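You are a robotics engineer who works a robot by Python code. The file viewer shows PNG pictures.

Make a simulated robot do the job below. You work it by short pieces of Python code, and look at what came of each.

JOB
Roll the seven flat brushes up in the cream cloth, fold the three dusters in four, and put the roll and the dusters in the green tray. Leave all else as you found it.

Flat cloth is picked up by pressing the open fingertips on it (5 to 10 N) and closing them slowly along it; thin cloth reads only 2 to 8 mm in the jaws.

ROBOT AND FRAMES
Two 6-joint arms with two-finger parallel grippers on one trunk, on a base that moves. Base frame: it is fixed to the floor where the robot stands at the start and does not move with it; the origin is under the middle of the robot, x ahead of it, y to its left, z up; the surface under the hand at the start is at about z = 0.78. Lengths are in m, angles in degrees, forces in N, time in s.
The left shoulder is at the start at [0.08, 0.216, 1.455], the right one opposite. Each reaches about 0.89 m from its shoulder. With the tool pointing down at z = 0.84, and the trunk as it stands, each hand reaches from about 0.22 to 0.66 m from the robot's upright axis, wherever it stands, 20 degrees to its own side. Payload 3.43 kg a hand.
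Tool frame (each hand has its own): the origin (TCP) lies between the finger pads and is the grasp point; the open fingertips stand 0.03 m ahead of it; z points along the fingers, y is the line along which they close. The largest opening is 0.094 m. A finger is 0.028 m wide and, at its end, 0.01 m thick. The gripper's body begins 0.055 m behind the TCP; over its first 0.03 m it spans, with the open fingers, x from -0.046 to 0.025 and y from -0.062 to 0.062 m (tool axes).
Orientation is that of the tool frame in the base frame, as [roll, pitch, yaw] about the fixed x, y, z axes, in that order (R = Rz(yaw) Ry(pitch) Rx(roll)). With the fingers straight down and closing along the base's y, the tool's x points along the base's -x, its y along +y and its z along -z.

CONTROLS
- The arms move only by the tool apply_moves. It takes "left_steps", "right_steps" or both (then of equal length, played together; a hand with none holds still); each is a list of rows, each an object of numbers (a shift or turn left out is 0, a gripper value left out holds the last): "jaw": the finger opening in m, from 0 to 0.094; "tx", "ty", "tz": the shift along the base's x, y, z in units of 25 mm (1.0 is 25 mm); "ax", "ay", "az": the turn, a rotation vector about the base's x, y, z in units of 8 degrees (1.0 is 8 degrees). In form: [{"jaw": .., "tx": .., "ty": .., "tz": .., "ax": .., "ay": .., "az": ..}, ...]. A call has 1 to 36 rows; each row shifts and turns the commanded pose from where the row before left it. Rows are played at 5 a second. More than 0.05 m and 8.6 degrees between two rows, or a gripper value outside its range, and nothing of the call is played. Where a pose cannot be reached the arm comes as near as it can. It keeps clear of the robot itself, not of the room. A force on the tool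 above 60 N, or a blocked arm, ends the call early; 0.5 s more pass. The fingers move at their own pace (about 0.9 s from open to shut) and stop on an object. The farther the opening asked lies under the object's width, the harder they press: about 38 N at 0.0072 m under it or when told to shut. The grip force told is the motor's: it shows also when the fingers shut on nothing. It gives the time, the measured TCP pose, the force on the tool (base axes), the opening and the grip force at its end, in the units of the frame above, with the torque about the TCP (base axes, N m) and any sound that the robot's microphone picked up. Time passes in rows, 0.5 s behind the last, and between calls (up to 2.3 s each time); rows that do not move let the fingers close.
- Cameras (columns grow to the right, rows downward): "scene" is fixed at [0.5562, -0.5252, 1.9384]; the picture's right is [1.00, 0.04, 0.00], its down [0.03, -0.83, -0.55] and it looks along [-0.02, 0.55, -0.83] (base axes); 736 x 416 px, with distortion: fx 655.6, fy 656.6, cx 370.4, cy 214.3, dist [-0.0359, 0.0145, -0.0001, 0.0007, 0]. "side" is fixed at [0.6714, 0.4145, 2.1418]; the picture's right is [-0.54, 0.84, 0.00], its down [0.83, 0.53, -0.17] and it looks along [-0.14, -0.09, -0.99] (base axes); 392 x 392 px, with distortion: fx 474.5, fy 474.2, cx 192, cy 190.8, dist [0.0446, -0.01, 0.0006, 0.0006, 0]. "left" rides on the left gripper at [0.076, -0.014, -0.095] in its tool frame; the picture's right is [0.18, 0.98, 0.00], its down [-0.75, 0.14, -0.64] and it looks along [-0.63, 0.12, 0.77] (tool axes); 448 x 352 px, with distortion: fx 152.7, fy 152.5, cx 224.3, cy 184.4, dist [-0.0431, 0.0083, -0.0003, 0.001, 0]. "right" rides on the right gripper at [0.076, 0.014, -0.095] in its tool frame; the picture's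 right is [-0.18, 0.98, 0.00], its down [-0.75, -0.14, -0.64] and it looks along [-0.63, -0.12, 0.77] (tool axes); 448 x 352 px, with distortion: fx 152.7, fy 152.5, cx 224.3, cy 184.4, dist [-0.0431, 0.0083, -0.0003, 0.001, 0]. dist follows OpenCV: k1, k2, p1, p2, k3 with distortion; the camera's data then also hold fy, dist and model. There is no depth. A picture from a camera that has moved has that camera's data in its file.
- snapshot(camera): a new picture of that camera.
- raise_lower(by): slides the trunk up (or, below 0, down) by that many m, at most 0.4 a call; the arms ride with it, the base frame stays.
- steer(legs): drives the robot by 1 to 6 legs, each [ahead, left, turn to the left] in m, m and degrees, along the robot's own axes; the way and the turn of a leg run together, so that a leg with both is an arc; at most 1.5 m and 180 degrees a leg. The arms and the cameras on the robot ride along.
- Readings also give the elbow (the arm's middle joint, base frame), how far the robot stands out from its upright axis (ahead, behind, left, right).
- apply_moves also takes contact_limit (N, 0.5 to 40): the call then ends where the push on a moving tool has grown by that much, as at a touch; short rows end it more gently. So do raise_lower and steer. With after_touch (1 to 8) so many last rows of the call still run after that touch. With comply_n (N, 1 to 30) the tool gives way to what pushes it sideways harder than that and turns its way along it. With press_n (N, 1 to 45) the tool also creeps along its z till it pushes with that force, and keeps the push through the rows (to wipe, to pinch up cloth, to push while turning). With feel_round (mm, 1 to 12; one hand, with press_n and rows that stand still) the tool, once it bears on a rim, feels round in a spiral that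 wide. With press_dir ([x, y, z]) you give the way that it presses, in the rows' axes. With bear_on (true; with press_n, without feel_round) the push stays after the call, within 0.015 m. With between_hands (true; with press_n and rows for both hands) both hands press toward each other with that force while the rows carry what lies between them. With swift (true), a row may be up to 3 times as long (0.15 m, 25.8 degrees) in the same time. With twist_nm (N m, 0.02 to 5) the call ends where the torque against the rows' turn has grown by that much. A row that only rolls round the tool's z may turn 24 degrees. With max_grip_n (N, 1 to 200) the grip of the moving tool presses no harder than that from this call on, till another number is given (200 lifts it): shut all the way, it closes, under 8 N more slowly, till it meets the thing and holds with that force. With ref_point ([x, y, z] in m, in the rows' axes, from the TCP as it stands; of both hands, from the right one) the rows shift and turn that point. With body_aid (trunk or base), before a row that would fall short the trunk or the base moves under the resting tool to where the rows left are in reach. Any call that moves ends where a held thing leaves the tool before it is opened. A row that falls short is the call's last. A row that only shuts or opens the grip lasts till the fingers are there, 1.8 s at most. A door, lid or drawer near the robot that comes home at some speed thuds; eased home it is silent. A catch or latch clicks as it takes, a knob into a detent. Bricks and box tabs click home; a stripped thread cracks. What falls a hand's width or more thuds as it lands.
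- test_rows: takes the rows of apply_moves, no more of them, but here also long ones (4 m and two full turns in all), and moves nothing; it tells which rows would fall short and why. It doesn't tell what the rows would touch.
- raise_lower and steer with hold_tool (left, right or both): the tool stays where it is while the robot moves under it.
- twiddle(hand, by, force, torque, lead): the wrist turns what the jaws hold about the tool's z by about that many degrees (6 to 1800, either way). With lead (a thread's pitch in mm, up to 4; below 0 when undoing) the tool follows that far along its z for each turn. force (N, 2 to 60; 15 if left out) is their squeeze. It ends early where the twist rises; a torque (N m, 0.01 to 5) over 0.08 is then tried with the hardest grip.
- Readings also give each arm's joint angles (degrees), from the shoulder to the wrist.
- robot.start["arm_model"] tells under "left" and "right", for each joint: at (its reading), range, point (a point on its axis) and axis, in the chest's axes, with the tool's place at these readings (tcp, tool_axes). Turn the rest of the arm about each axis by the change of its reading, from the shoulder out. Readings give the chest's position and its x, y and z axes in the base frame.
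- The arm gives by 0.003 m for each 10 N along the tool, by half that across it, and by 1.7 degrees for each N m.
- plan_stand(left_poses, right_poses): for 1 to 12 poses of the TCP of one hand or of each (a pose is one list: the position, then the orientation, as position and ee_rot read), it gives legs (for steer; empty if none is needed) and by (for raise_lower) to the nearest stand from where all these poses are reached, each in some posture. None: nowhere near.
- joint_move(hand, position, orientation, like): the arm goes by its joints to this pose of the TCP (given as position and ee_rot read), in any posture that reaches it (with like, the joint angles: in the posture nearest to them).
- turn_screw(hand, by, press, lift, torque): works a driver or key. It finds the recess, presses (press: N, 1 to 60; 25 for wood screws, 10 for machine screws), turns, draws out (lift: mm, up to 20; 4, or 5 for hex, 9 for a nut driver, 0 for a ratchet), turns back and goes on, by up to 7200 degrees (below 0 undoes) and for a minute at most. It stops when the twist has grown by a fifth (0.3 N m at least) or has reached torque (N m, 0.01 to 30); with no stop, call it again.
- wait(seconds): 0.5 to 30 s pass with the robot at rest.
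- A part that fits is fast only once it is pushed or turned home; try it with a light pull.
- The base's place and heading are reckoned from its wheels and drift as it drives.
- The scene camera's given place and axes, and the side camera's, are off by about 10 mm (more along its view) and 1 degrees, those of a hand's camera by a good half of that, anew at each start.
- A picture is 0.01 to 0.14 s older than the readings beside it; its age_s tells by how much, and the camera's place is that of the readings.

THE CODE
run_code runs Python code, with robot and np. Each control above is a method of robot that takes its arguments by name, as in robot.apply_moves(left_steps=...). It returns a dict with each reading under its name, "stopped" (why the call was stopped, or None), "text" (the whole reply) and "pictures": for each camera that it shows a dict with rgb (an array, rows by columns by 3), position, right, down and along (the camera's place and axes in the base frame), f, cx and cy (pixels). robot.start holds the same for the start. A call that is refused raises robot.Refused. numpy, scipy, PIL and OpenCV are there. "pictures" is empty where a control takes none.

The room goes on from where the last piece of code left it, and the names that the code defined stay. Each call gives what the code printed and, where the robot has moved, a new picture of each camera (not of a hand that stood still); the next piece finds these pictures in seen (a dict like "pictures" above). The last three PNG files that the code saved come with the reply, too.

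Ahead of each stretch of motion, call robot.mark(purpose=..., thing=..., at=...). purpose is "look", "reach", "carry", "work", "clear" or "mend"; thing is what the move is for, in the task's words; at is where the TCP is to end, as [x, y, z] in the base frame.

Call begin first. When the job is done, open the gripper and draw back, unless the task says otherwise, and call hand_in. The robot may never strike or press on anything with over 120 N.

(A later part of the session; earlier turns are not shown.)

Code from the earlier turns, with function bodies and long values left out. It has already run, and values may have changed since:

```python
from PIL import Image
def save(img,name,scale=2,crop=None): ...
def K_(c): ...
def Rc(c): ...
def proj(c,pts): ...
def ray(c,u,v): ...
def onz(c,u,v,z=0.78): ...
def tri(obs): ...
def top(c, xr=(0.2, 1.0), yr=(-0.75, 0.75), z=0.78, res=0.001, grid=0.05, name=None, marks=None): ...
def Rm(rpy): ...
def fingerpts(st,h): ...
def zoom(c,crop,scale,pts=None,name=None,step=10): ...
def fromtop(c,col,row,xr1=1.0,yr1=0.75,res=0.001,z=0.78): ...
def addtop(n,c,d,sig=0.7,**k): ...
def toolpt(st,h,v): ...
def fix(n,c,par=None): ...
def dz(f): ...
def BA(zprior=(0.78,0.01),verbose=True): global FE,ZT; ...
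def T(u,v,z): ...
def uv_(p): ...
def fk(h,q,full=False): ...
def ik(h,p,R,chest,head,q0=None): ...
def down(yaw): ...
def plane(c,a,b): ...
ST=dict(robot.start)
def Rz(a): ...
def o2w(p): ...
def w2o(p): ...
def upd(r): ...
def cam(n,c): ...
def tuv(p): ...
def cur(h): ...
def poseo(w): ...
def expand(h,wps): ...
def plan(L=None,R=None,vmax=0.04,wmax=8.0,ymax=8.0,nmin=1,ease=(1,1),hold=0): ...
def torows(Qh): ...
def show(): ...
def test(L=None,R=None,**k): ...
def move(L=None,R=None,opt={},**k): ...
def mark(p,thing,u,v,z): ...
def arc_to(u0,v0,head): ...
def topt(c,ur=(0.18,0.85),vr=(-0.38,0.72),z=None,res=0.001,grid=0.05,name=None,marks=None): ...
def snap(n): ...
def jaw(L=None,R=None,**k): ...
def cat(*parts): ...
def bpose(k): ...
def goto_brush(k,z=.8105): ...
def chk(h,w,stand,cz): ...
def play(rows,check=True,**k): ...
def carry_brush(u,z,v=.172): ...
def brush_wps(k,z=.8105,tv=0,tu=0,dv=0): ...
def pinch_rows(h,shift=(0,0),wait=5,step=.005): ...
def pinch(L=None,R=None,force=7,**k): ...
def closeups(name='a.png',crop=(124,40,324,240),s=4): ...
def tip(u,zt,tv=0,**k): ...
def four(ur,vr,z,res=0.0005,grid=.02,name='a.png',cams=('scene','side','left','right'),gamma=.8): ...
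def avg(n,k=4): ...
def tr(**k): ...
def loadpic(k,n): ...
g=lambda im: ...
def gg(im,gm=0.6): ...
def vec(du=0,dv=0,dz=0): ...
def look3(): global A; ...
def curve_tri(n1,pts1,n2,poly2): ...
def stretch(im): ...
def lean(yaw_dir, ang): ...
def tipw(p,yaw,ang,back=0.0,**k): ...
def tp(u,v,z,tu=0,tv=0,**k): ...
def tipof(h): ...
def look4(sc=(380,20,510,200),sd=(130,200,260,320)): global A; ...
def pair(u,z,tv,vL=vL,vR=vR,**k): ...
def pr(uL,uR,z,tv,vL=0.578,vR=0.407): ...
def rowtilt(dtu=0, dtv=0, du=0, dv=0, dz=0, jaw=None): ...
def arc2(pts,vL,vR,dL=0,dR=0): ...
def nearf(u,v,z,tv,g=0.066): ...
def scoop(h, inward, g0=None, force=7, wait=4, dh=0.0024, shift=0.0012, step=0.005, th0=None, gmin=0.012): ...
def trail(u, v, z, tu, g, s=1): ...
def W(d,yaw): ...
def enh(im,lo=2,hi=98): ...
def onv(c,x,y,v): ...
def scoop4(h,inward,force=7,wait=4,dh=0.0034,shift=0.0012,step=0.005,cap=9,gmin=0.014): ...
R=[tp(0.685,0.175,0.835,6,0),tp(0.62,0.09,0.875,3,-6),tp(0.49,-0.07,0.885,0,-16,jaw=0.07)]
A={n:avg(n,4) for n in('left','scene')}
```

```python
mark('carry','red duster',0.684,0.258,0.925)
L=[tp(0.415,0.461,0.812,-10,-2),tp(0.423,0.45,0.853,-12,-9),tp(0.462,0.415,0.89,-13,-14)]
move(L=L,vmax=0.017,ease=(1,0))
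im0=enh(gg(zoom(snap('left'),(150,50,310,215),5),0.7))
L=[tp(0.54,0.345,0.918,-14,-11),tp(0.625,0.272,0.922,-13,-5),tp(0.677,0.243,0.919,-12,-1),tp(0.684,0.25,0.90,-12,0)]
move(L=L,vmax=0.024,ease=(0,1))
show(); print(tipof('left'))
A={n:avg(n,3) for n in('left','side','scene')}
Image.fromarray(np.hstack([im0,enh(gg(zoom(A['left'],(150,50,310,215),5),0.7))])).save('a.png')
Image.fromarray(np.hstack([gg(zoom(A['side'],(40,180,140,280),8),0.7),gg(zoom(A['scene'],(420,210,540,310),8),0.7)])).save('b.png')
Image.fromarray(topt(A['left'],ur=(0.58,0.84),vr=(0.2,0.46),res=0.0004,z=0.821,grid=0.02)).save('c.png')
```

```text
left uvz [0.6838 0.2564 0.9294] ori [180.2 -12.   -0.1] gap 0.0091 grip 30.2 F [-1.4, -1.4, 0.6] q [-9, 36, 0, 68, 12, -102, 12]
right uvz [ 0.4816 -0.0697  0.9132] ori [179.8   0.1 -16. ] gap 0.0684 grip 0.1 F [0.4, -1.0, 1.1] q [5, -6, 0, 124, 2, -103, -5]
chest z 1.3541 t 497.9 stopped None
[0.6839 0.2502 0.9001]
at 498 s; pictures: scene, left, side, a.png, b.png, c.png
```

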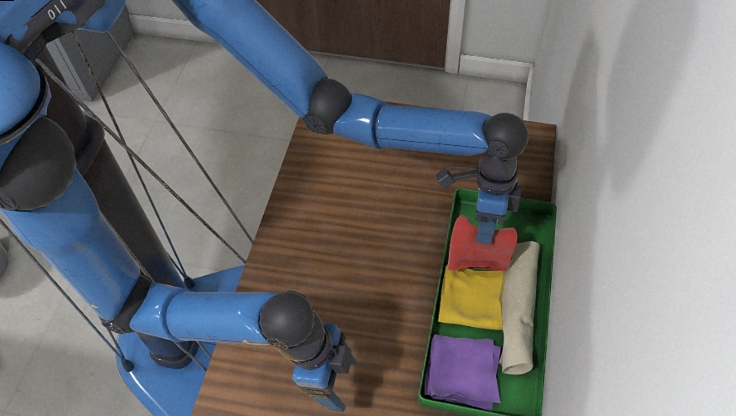

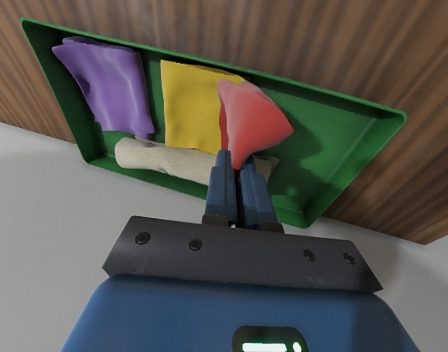

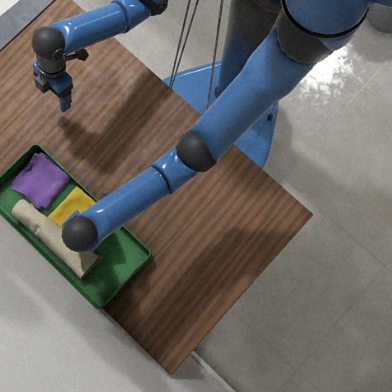

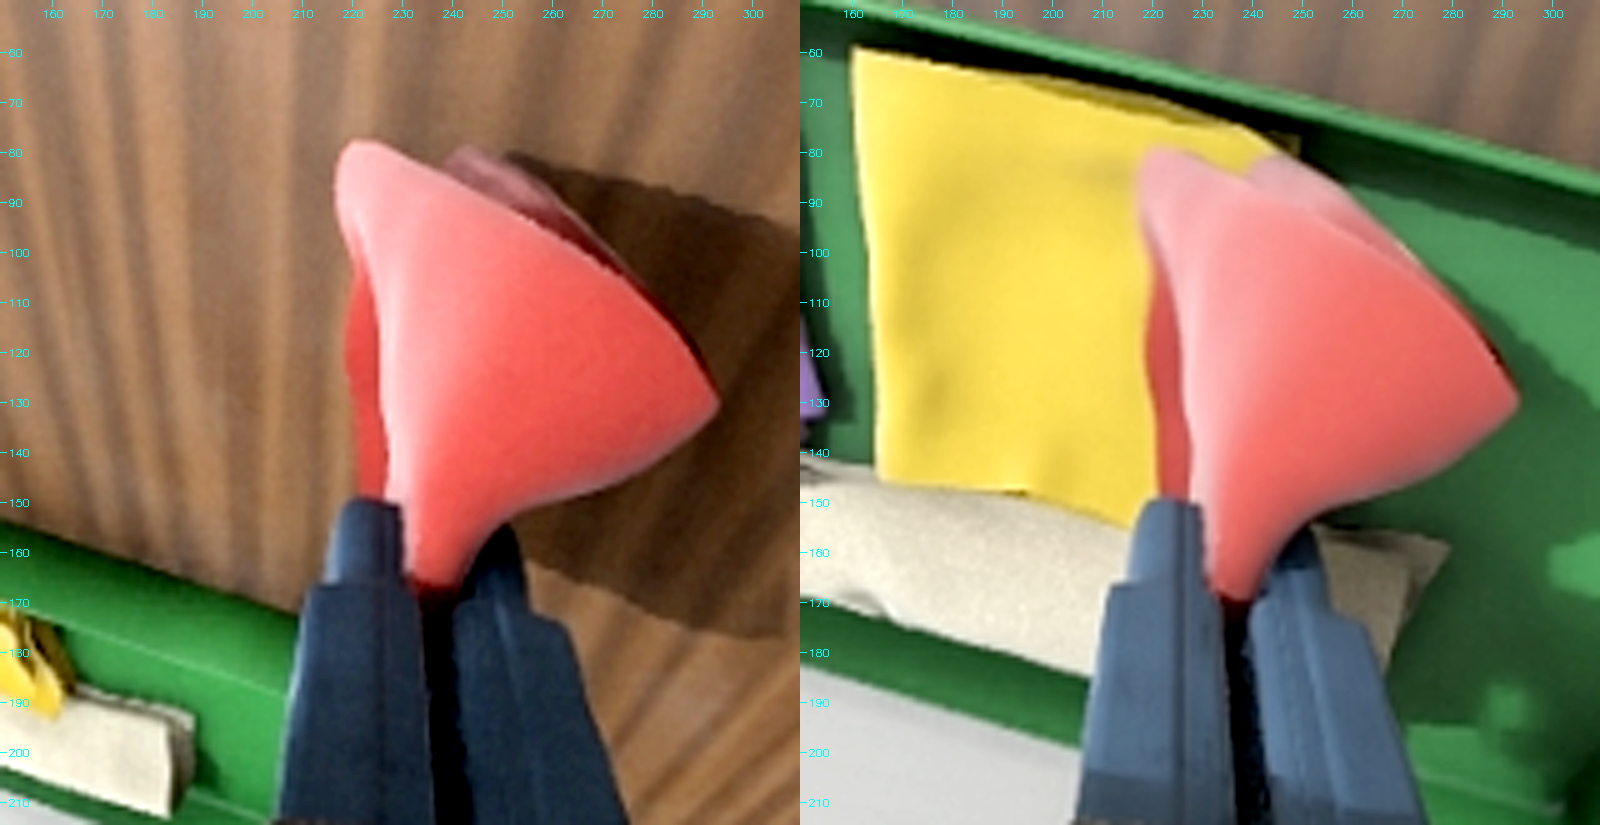

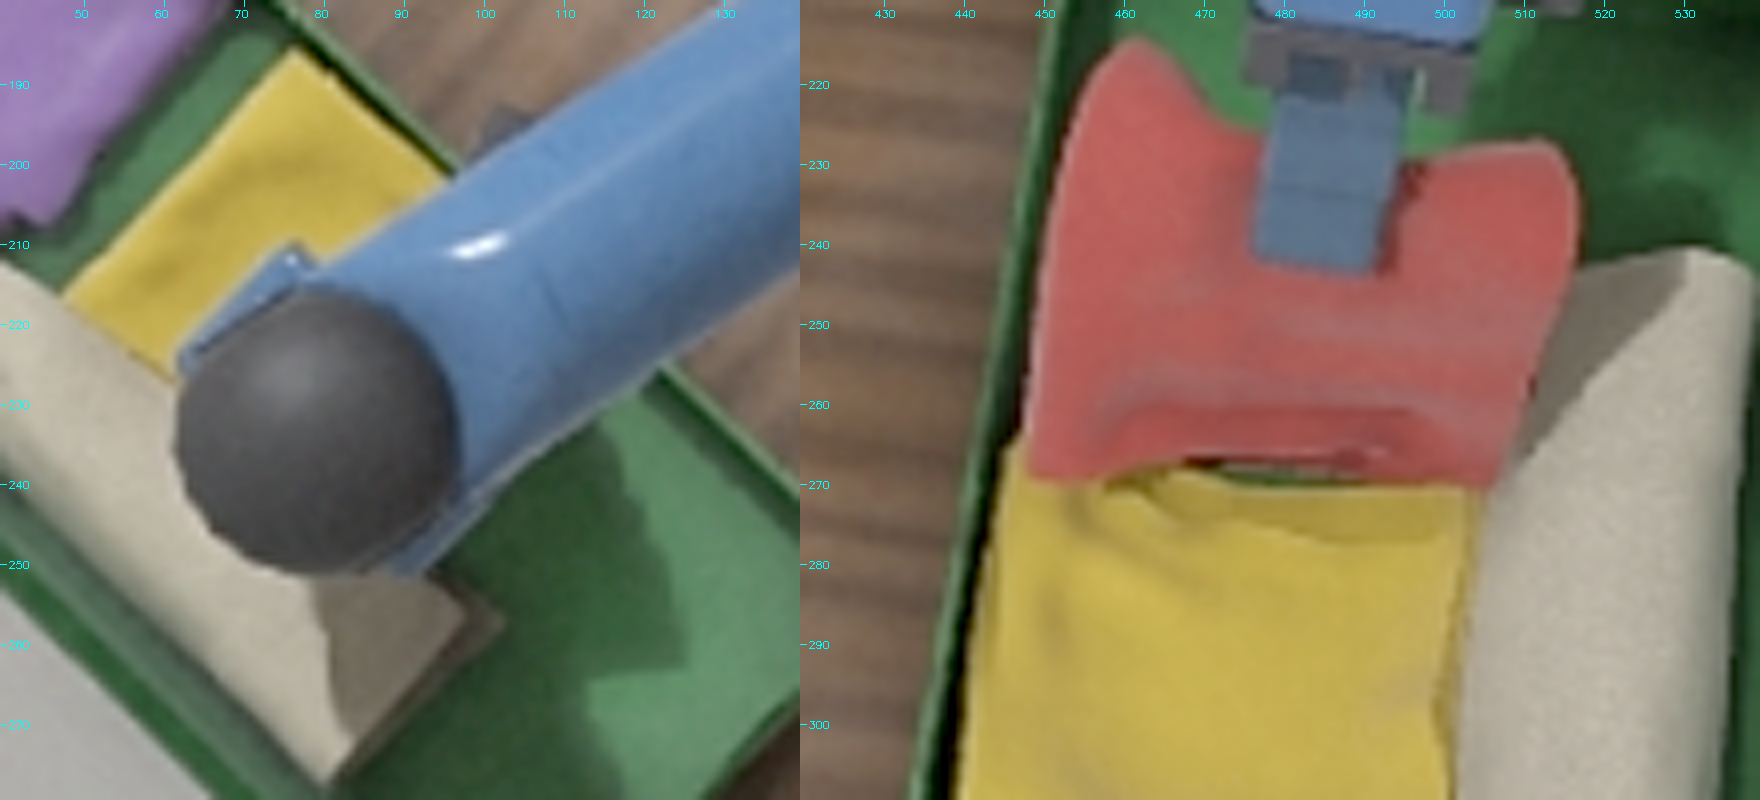

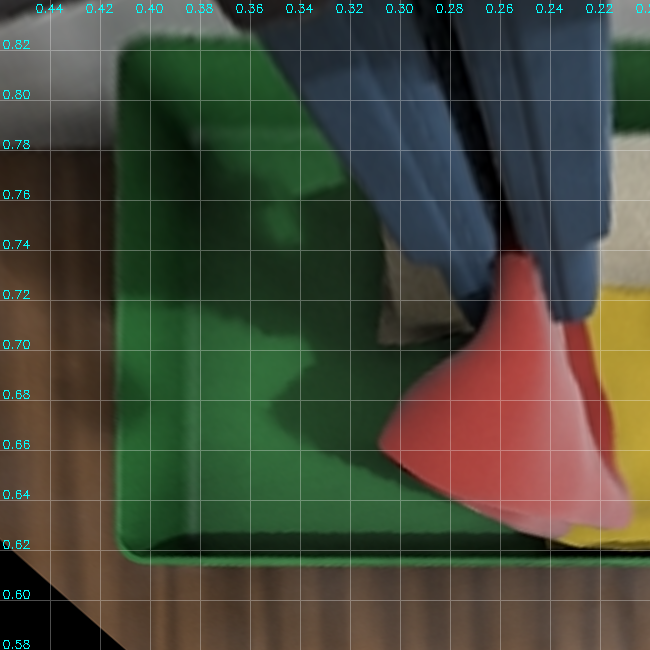

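```python
mark('carry','red duster',0.683,0.357,0.832)
L=[tp(u,v,z,tu,-1) for u,v,z,tu in[(0.684,0.272,0.891,-13),(0.684,0.286,0.873,-14),(0.6835,0.303,0.86,-15),(0.683,0.326,0.84,-17),(0.683,0.343,0.818,-18),(0.683,0.348,0.804,-18)]]
move(L=L,vmax=0.013)
show(); print(tipof('left'))
A={n:avg(n,3) for n in('left','side','scene')}
Image.fromarray(enh(gg(zoom(A['left'],(130,50,330,215),5),0.7))).save('a.png')
four((0.60,0.80),(0.20,0.44),0.79,res=0.0004,grid=0.02,name='b.png',cams=('scene','side','left'))
```

```text
left uvz [0.6826 0.3572 0.8327] ori [180.2 -17.8  -1. ] gap 0.0091 grip 29.9 F [-0.9, -0.9, 0.3] q [3, 34, 0, 54, 18, -88, -4]
right uvz [ 0.4817 -0.0696  0.9133] ori [179.9   0.2 -16. ] gap 0.0684 grip 0.1 F [0.4, -0.9, 1.1] q [5, -6, 0, 124, 2, -103, -5]
chest z 1.3541 t 501.0 stopped None
[0.6831 0.348  0.8041]
at 501 s; pictures: scene, left, side, a.png, b.png
```

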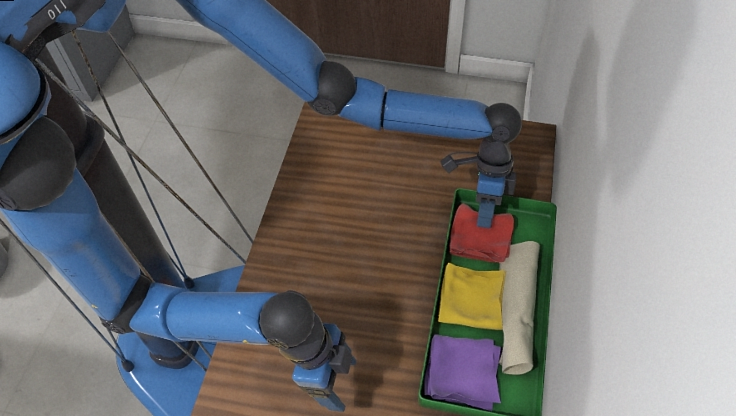

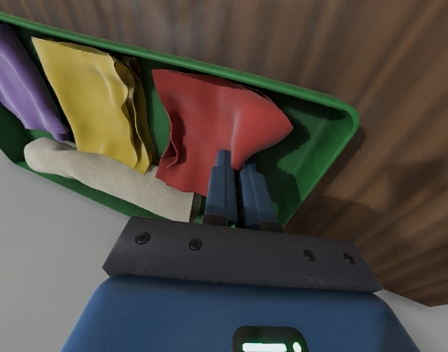

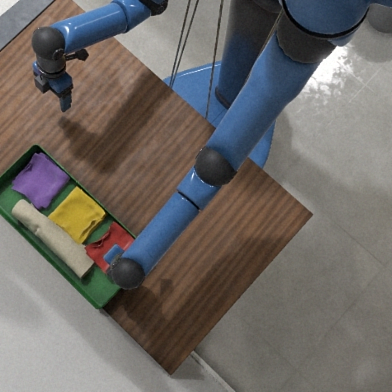

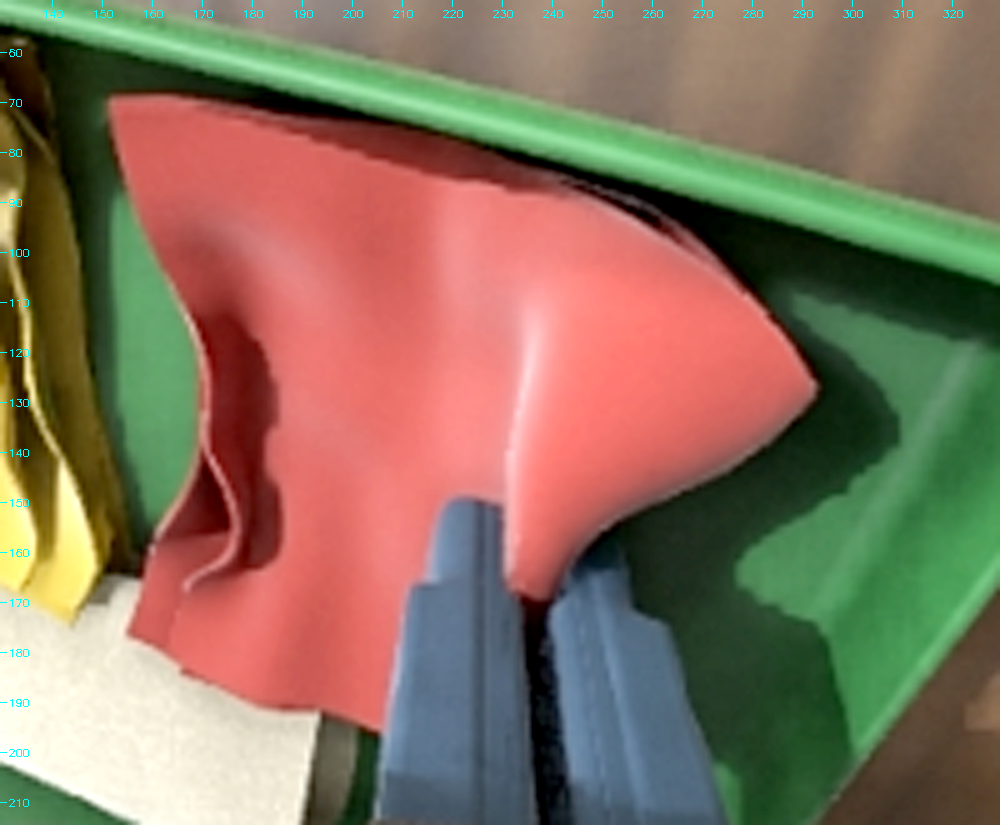

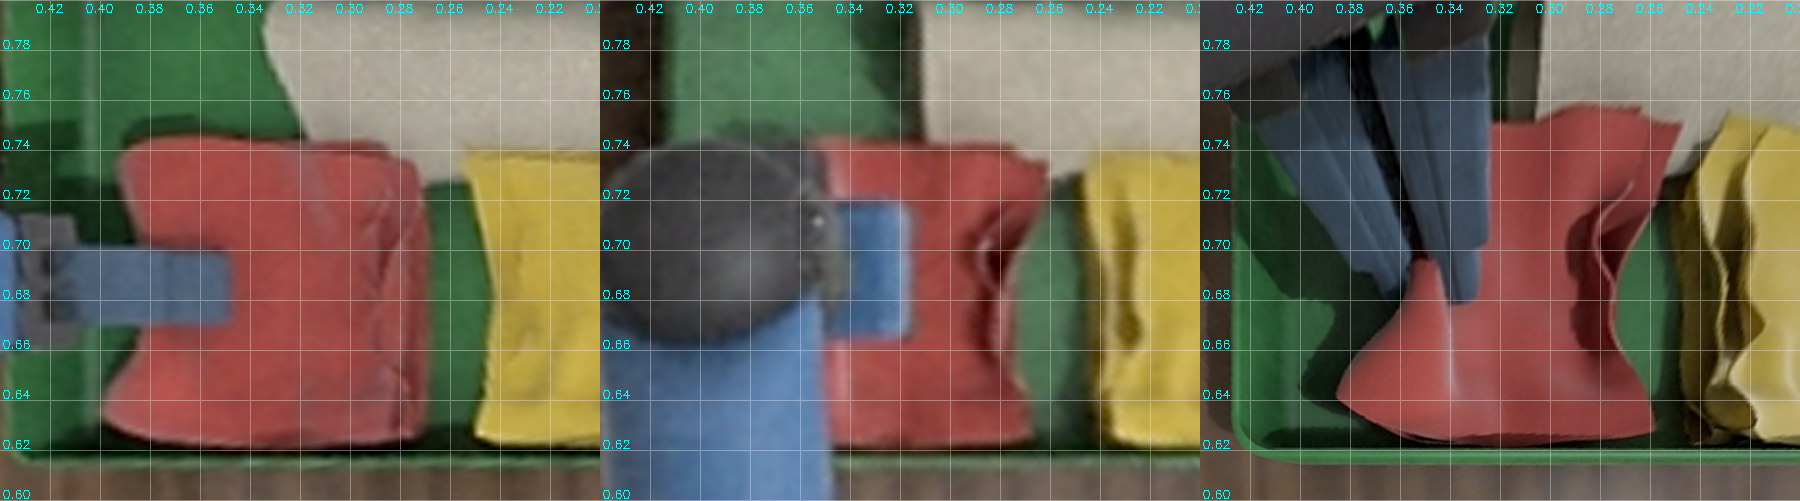

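```python
mark('clear','red duster',0.683,0.368,0.862)
L=[trail(0.683,v,z,tu,g,s=1) for v,z,tu,g in[(0.3437,0.807,-13,0.022),(0.3437,0.81,-7,0.036),(0.3437,0.816,-2,0.043),(0.3437,0.832,0,0.043)]]
move(L=L,vmax=0.012)
show(); print(tipof('left'))
A={n:avg(n,3) for n in('left','side','scene')}
Image.fromarray(enh(gg(zoom(A['left'],(110,50,310,215),5),0.7))).save('a.png')
four((0.60,0.80),(0.20,0.44),0.79,res=0.0004,grid=0.02,name='b.png',cams=('scene','side','left'))
```

```text
left uvz [0.6825 0.3655 0.8619] ori [180.4  -0.4  -0. ] gap 0.0426 grip 0.0 F [-0.4, 0.0, -1.5] q [-2, 34, 0, 61, 0, -95, 3]
right uvz [ 0.4816 -0.0697  0.9133] ori [179.9   0.2 -16. ] gap 0.0684 grip 0.0 F [0.4, -1.0, 1.1] q [5, -6, 0, 124, 2, -103, -5]
chest z 1.3541 t 502.6 stopped None
[0.6825 0.3653 0.8319]
at 503 s; pictures: scene, left, side, a.png, b.png
```

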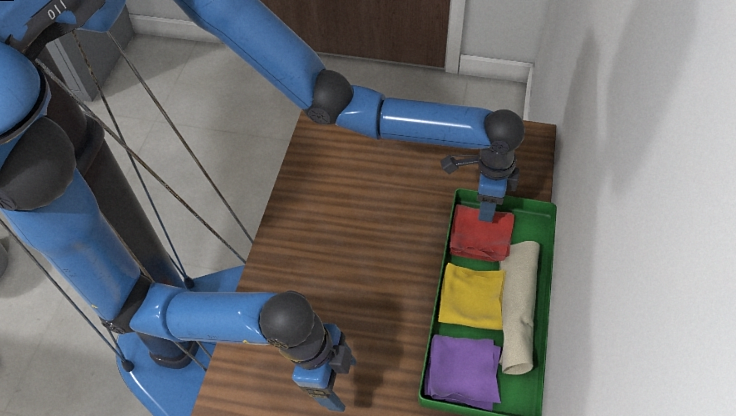

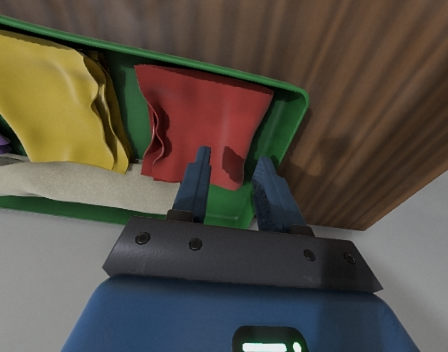

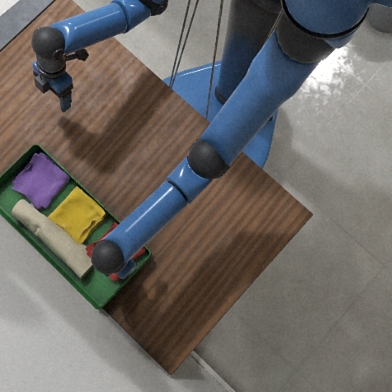

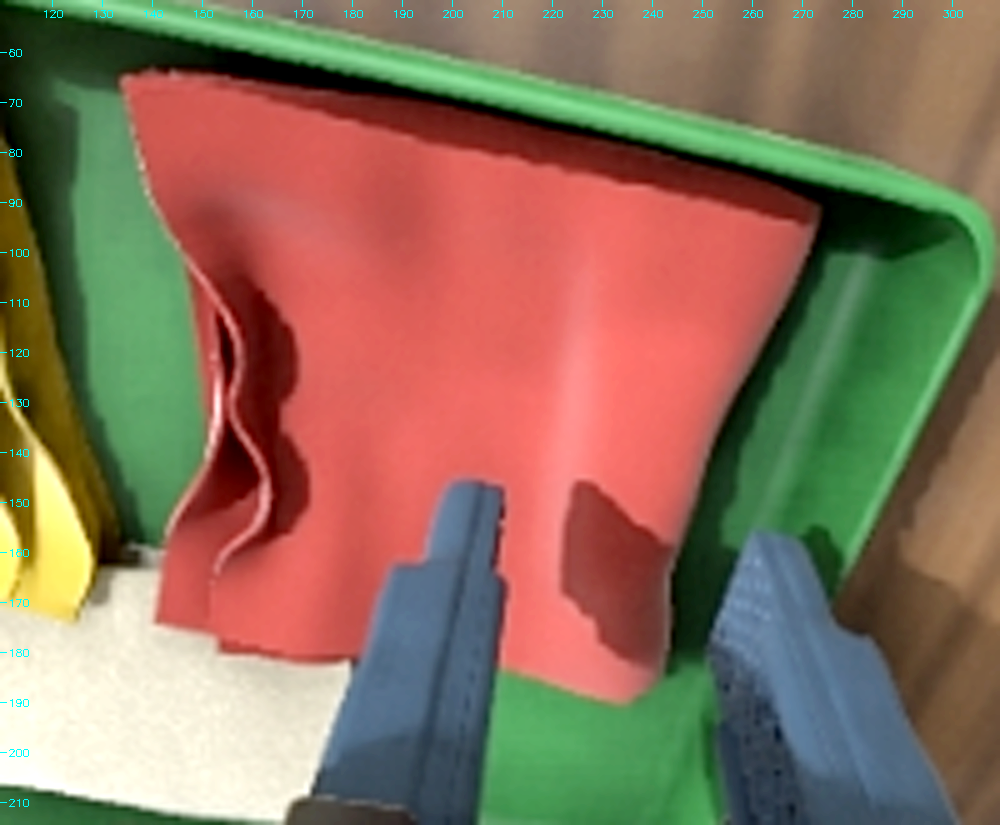

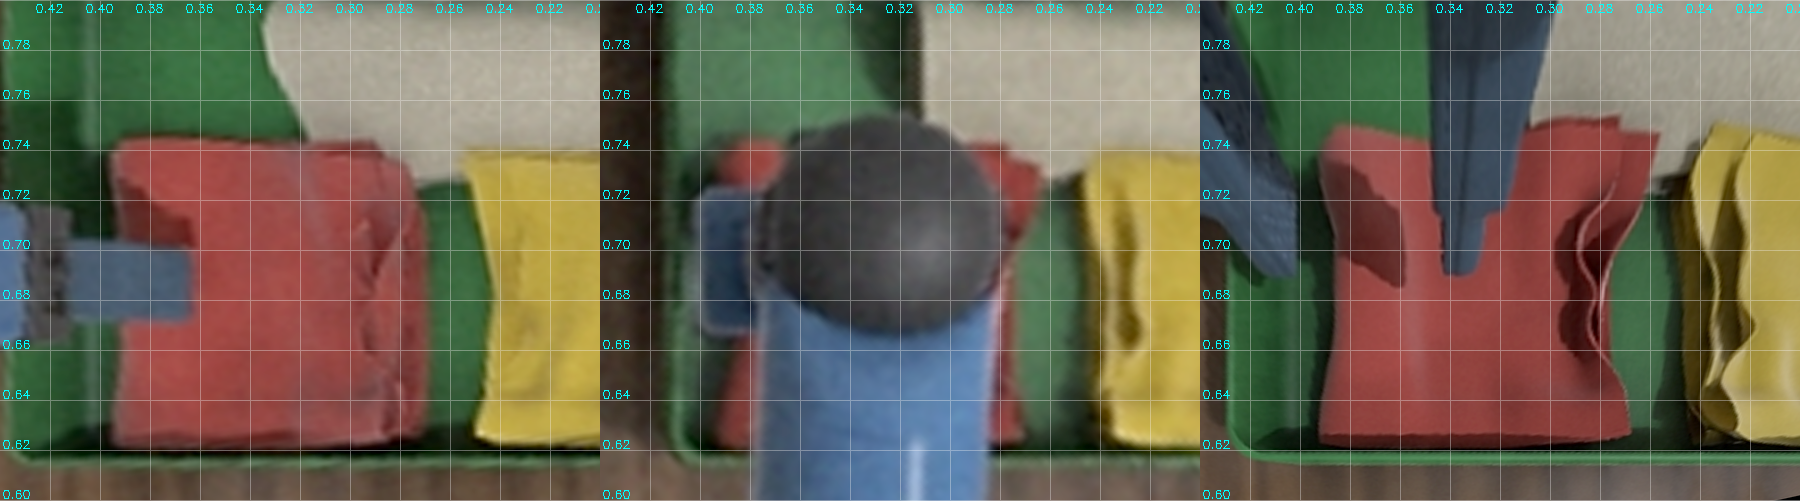

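```python
mark('work','red duster',0.688,0.287,0.826)
L=[trail(0.688,v,z,tu,g,s=1) for v,z,tu,g in[(0.325,0.81,6,0.043),(0.309,0.7985,10,0.043),(0.29,0.7955,10,0.043),(0.277,0.792,10,0.043),(0.273,0.7905,10,0.043)]]
move(L=L,vmax=0.009,hold=1)
print(tipof('left'),ST['left_contact_force'])
im0=enh(gg(zoom(snap('left'),(150,50,350,215),4),0.7))
mark('clear','red duster',0.482,0.42,0.913)
L=[tp(0.688,0.295,0.835,8,0),tp(0.63,0.34,0.878,3,-6),tp(0.49,0.42,0.885,0,-16,jaw=0.07)]
move(L=L,vmax=0.035)
show()
A={n:avg(n,6) for n in('left','side','scene')}
Image.fromarray(im0).save('c.png')
Image.fromarray(np.vstack([topt(A[n],ur=(0.59,0.84),vr=(-0.07,0.44),res=0.0004,z=0.793,grid=0.05) for n in('scene','side')])).save('a.png')
Image.fromarray(gg(zoom(A['scene'],(410,180,570,416),5),0.8)).save('b.png')
```

```text
[0.6884 0.293  0.7939] [-0.2, 0.0, 0.8]
left uvz [0.4808 0.4197 0.9138] ori [180.3   0.2 -16.2] gap 0.0695 grip 0.1 F [-0.1, 0.1, -1.0] q [6, -6, 0, 125, 2, -103, -5]
right uvz [ 0.4815 -0.0697  0.9133] ori [179.9   0.2 -16. ] gap 0.0684 grip 0.1 F [0.3, -1.1, 1.2] q [5, -6, 0, 124, 2, -103, -5]
chest z 1.3541 t 508.5 stopped None
at 509 s; pictures: scene, left, side, c.png, a.png, b.png
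```

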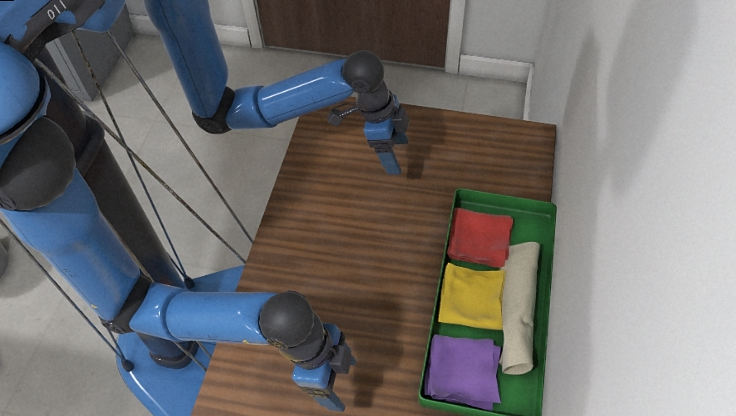

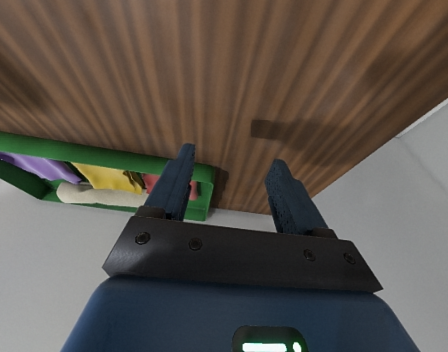

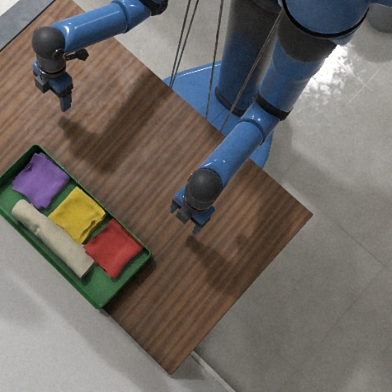

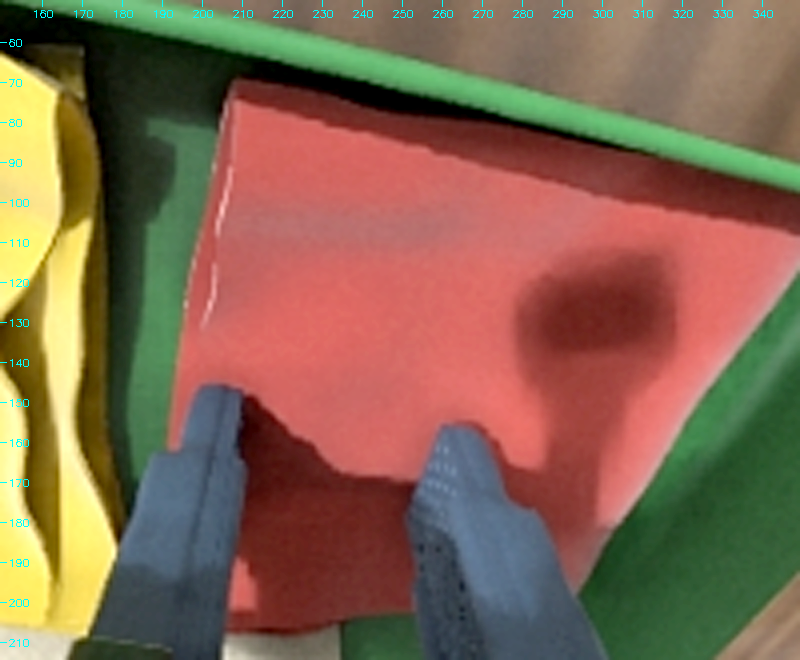

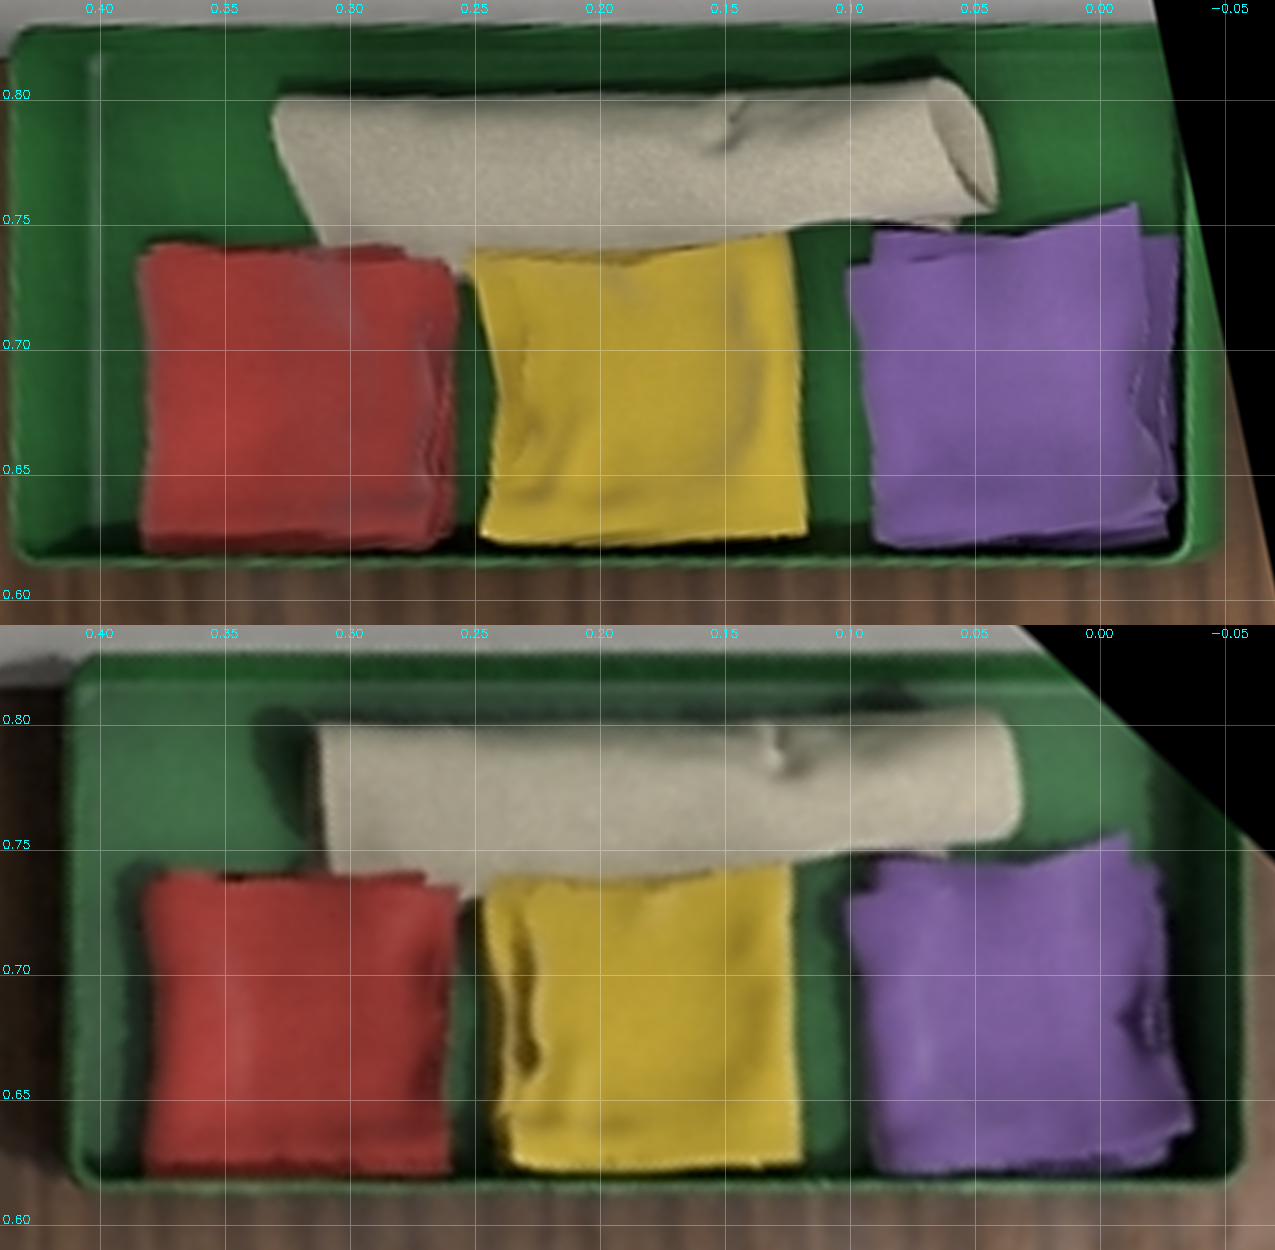

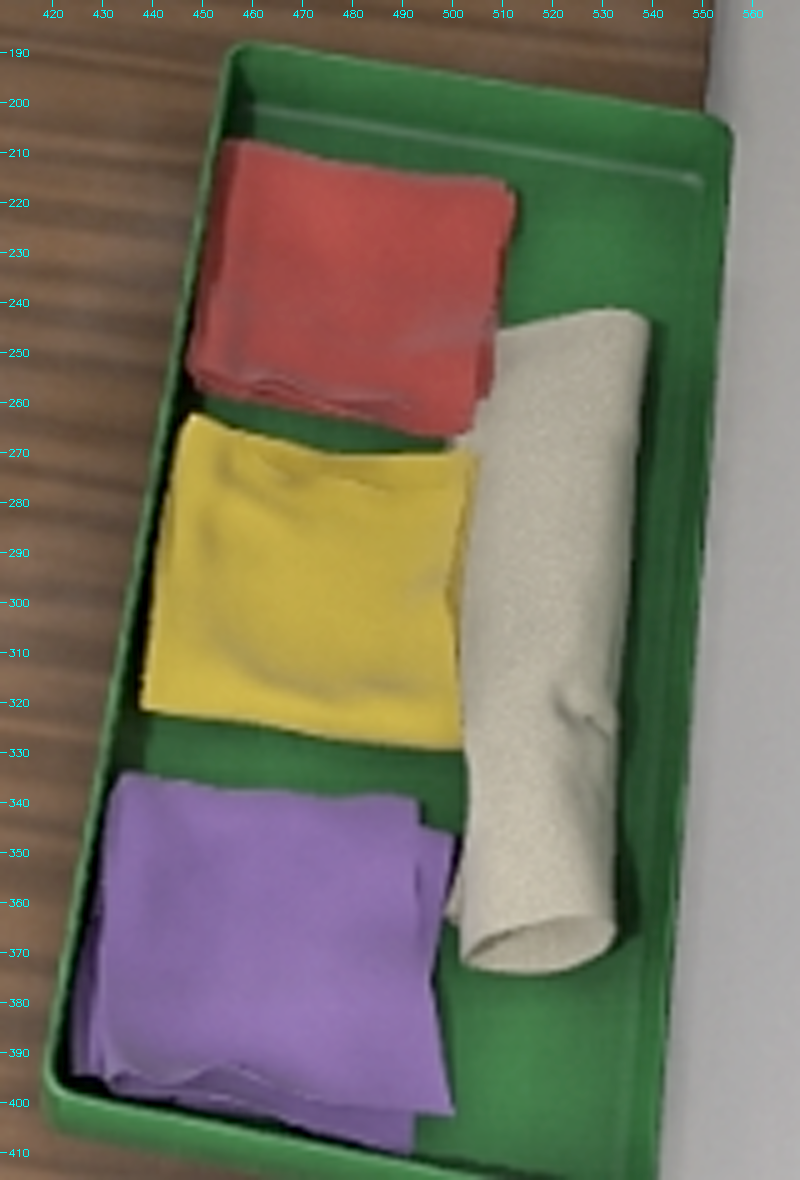

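```python
S0=robot.start['pictures']
A={n:avg(n,6) for n in('left','right','side','scene')}
Image.fromarray(np.vstack([np.hstack([S0['scene']['rgb'],np.pad(S0['side']['rgb'],((0,24),(0,0),(0,0)))]),np.hstack([A['scene']['rgb'],np.pad(A['side']['rgb'],((0,24),(0,0),(0,0)))])])).save('a.png')
Image.fromarray(np.vstack([gg(zoom(A['right'],(0,130,448,230),3),0.7),gg(zoom(A['left'],(0,120,448,220),3),0.7)])).save('b.png')
Image.fromarray(gg(zoom(A['scene'],(490,300,550,385),12),0.8)).save('c.png')
```

```text
at 509 s; pictures: a.png, b.png, c.png
```

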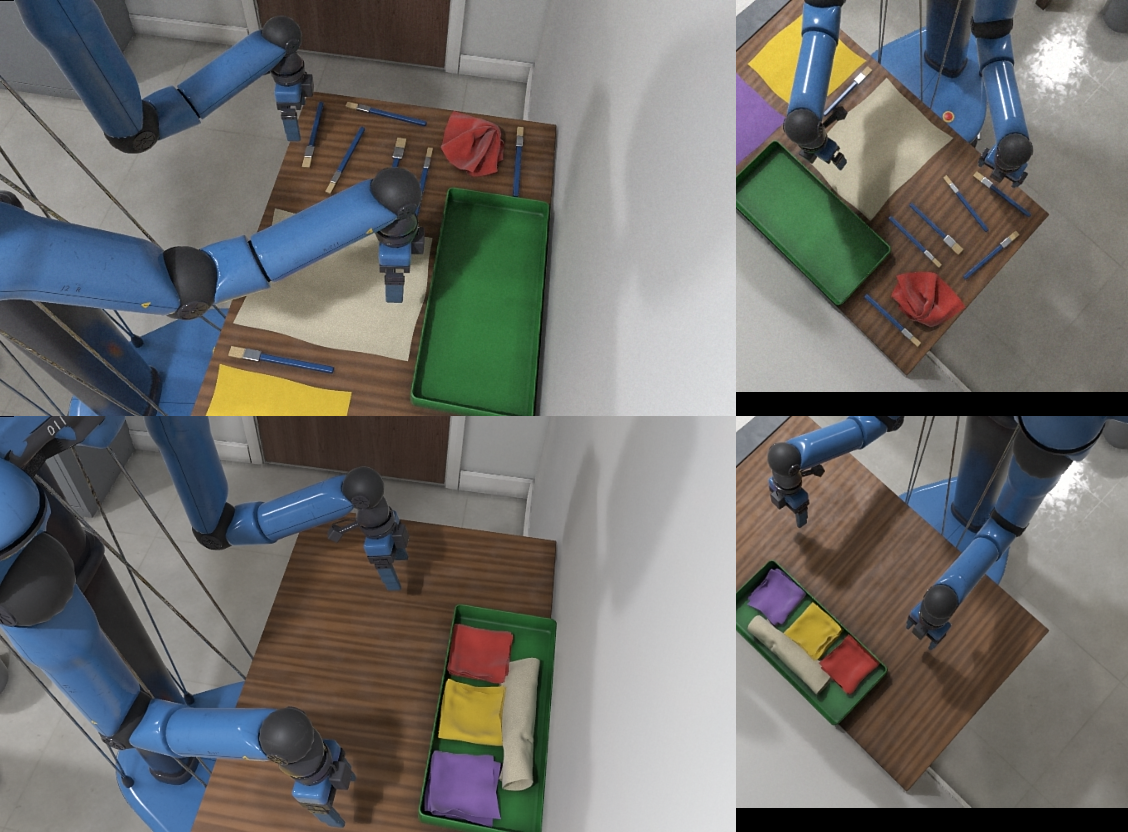

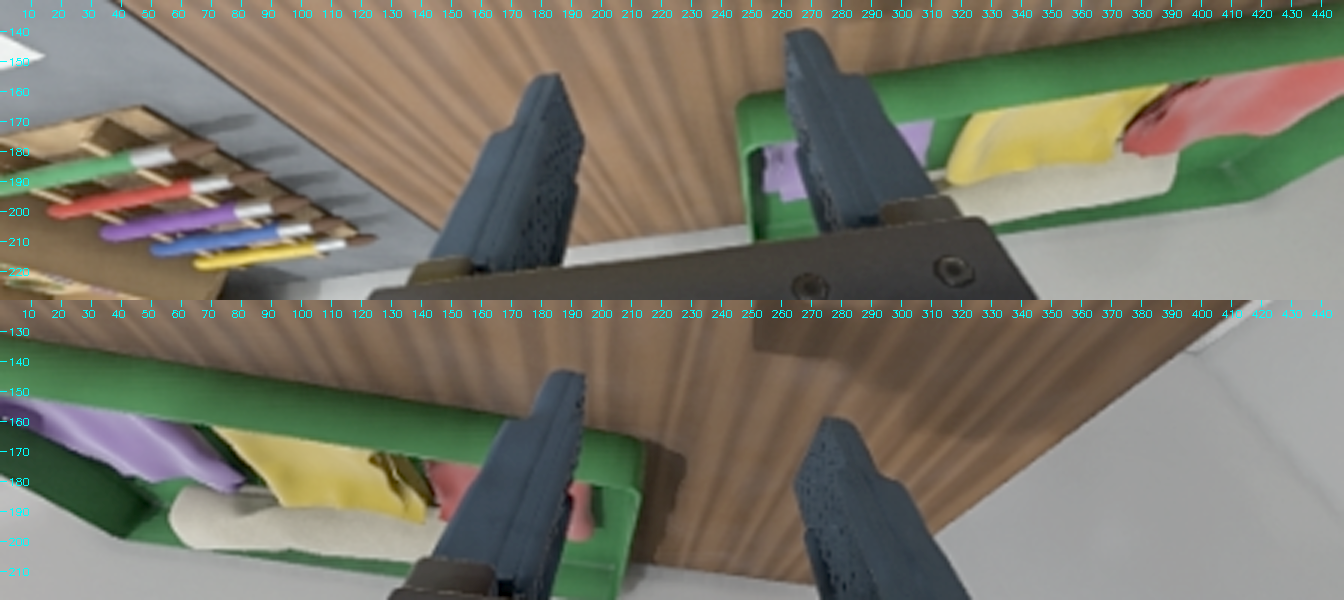

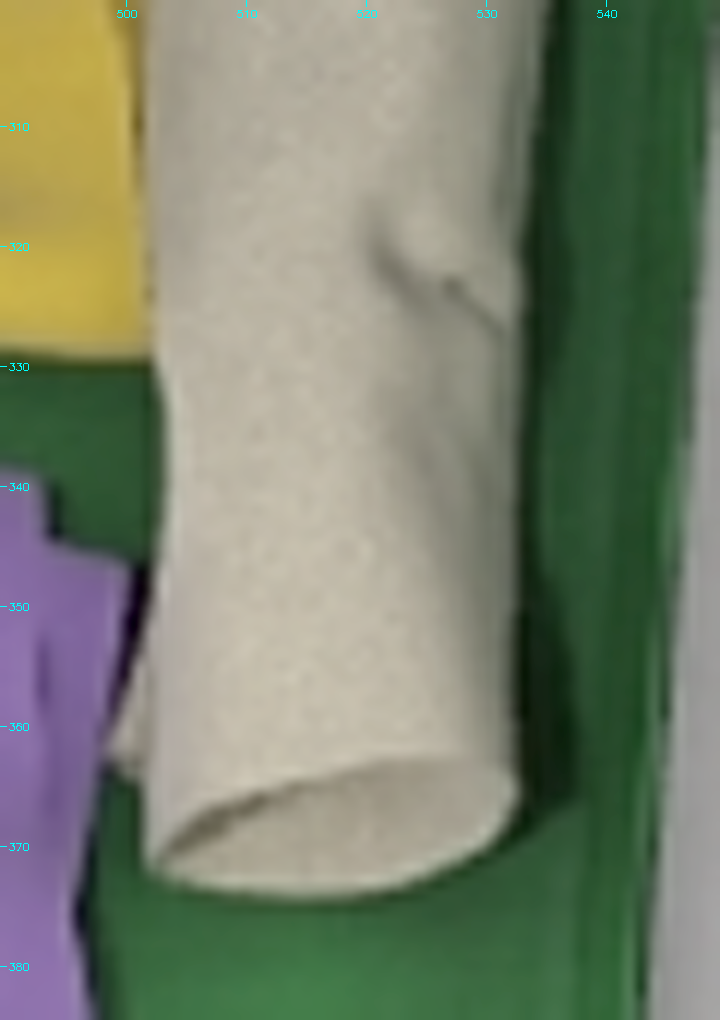

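Request:
hand_in()

```text
Handed in.
```

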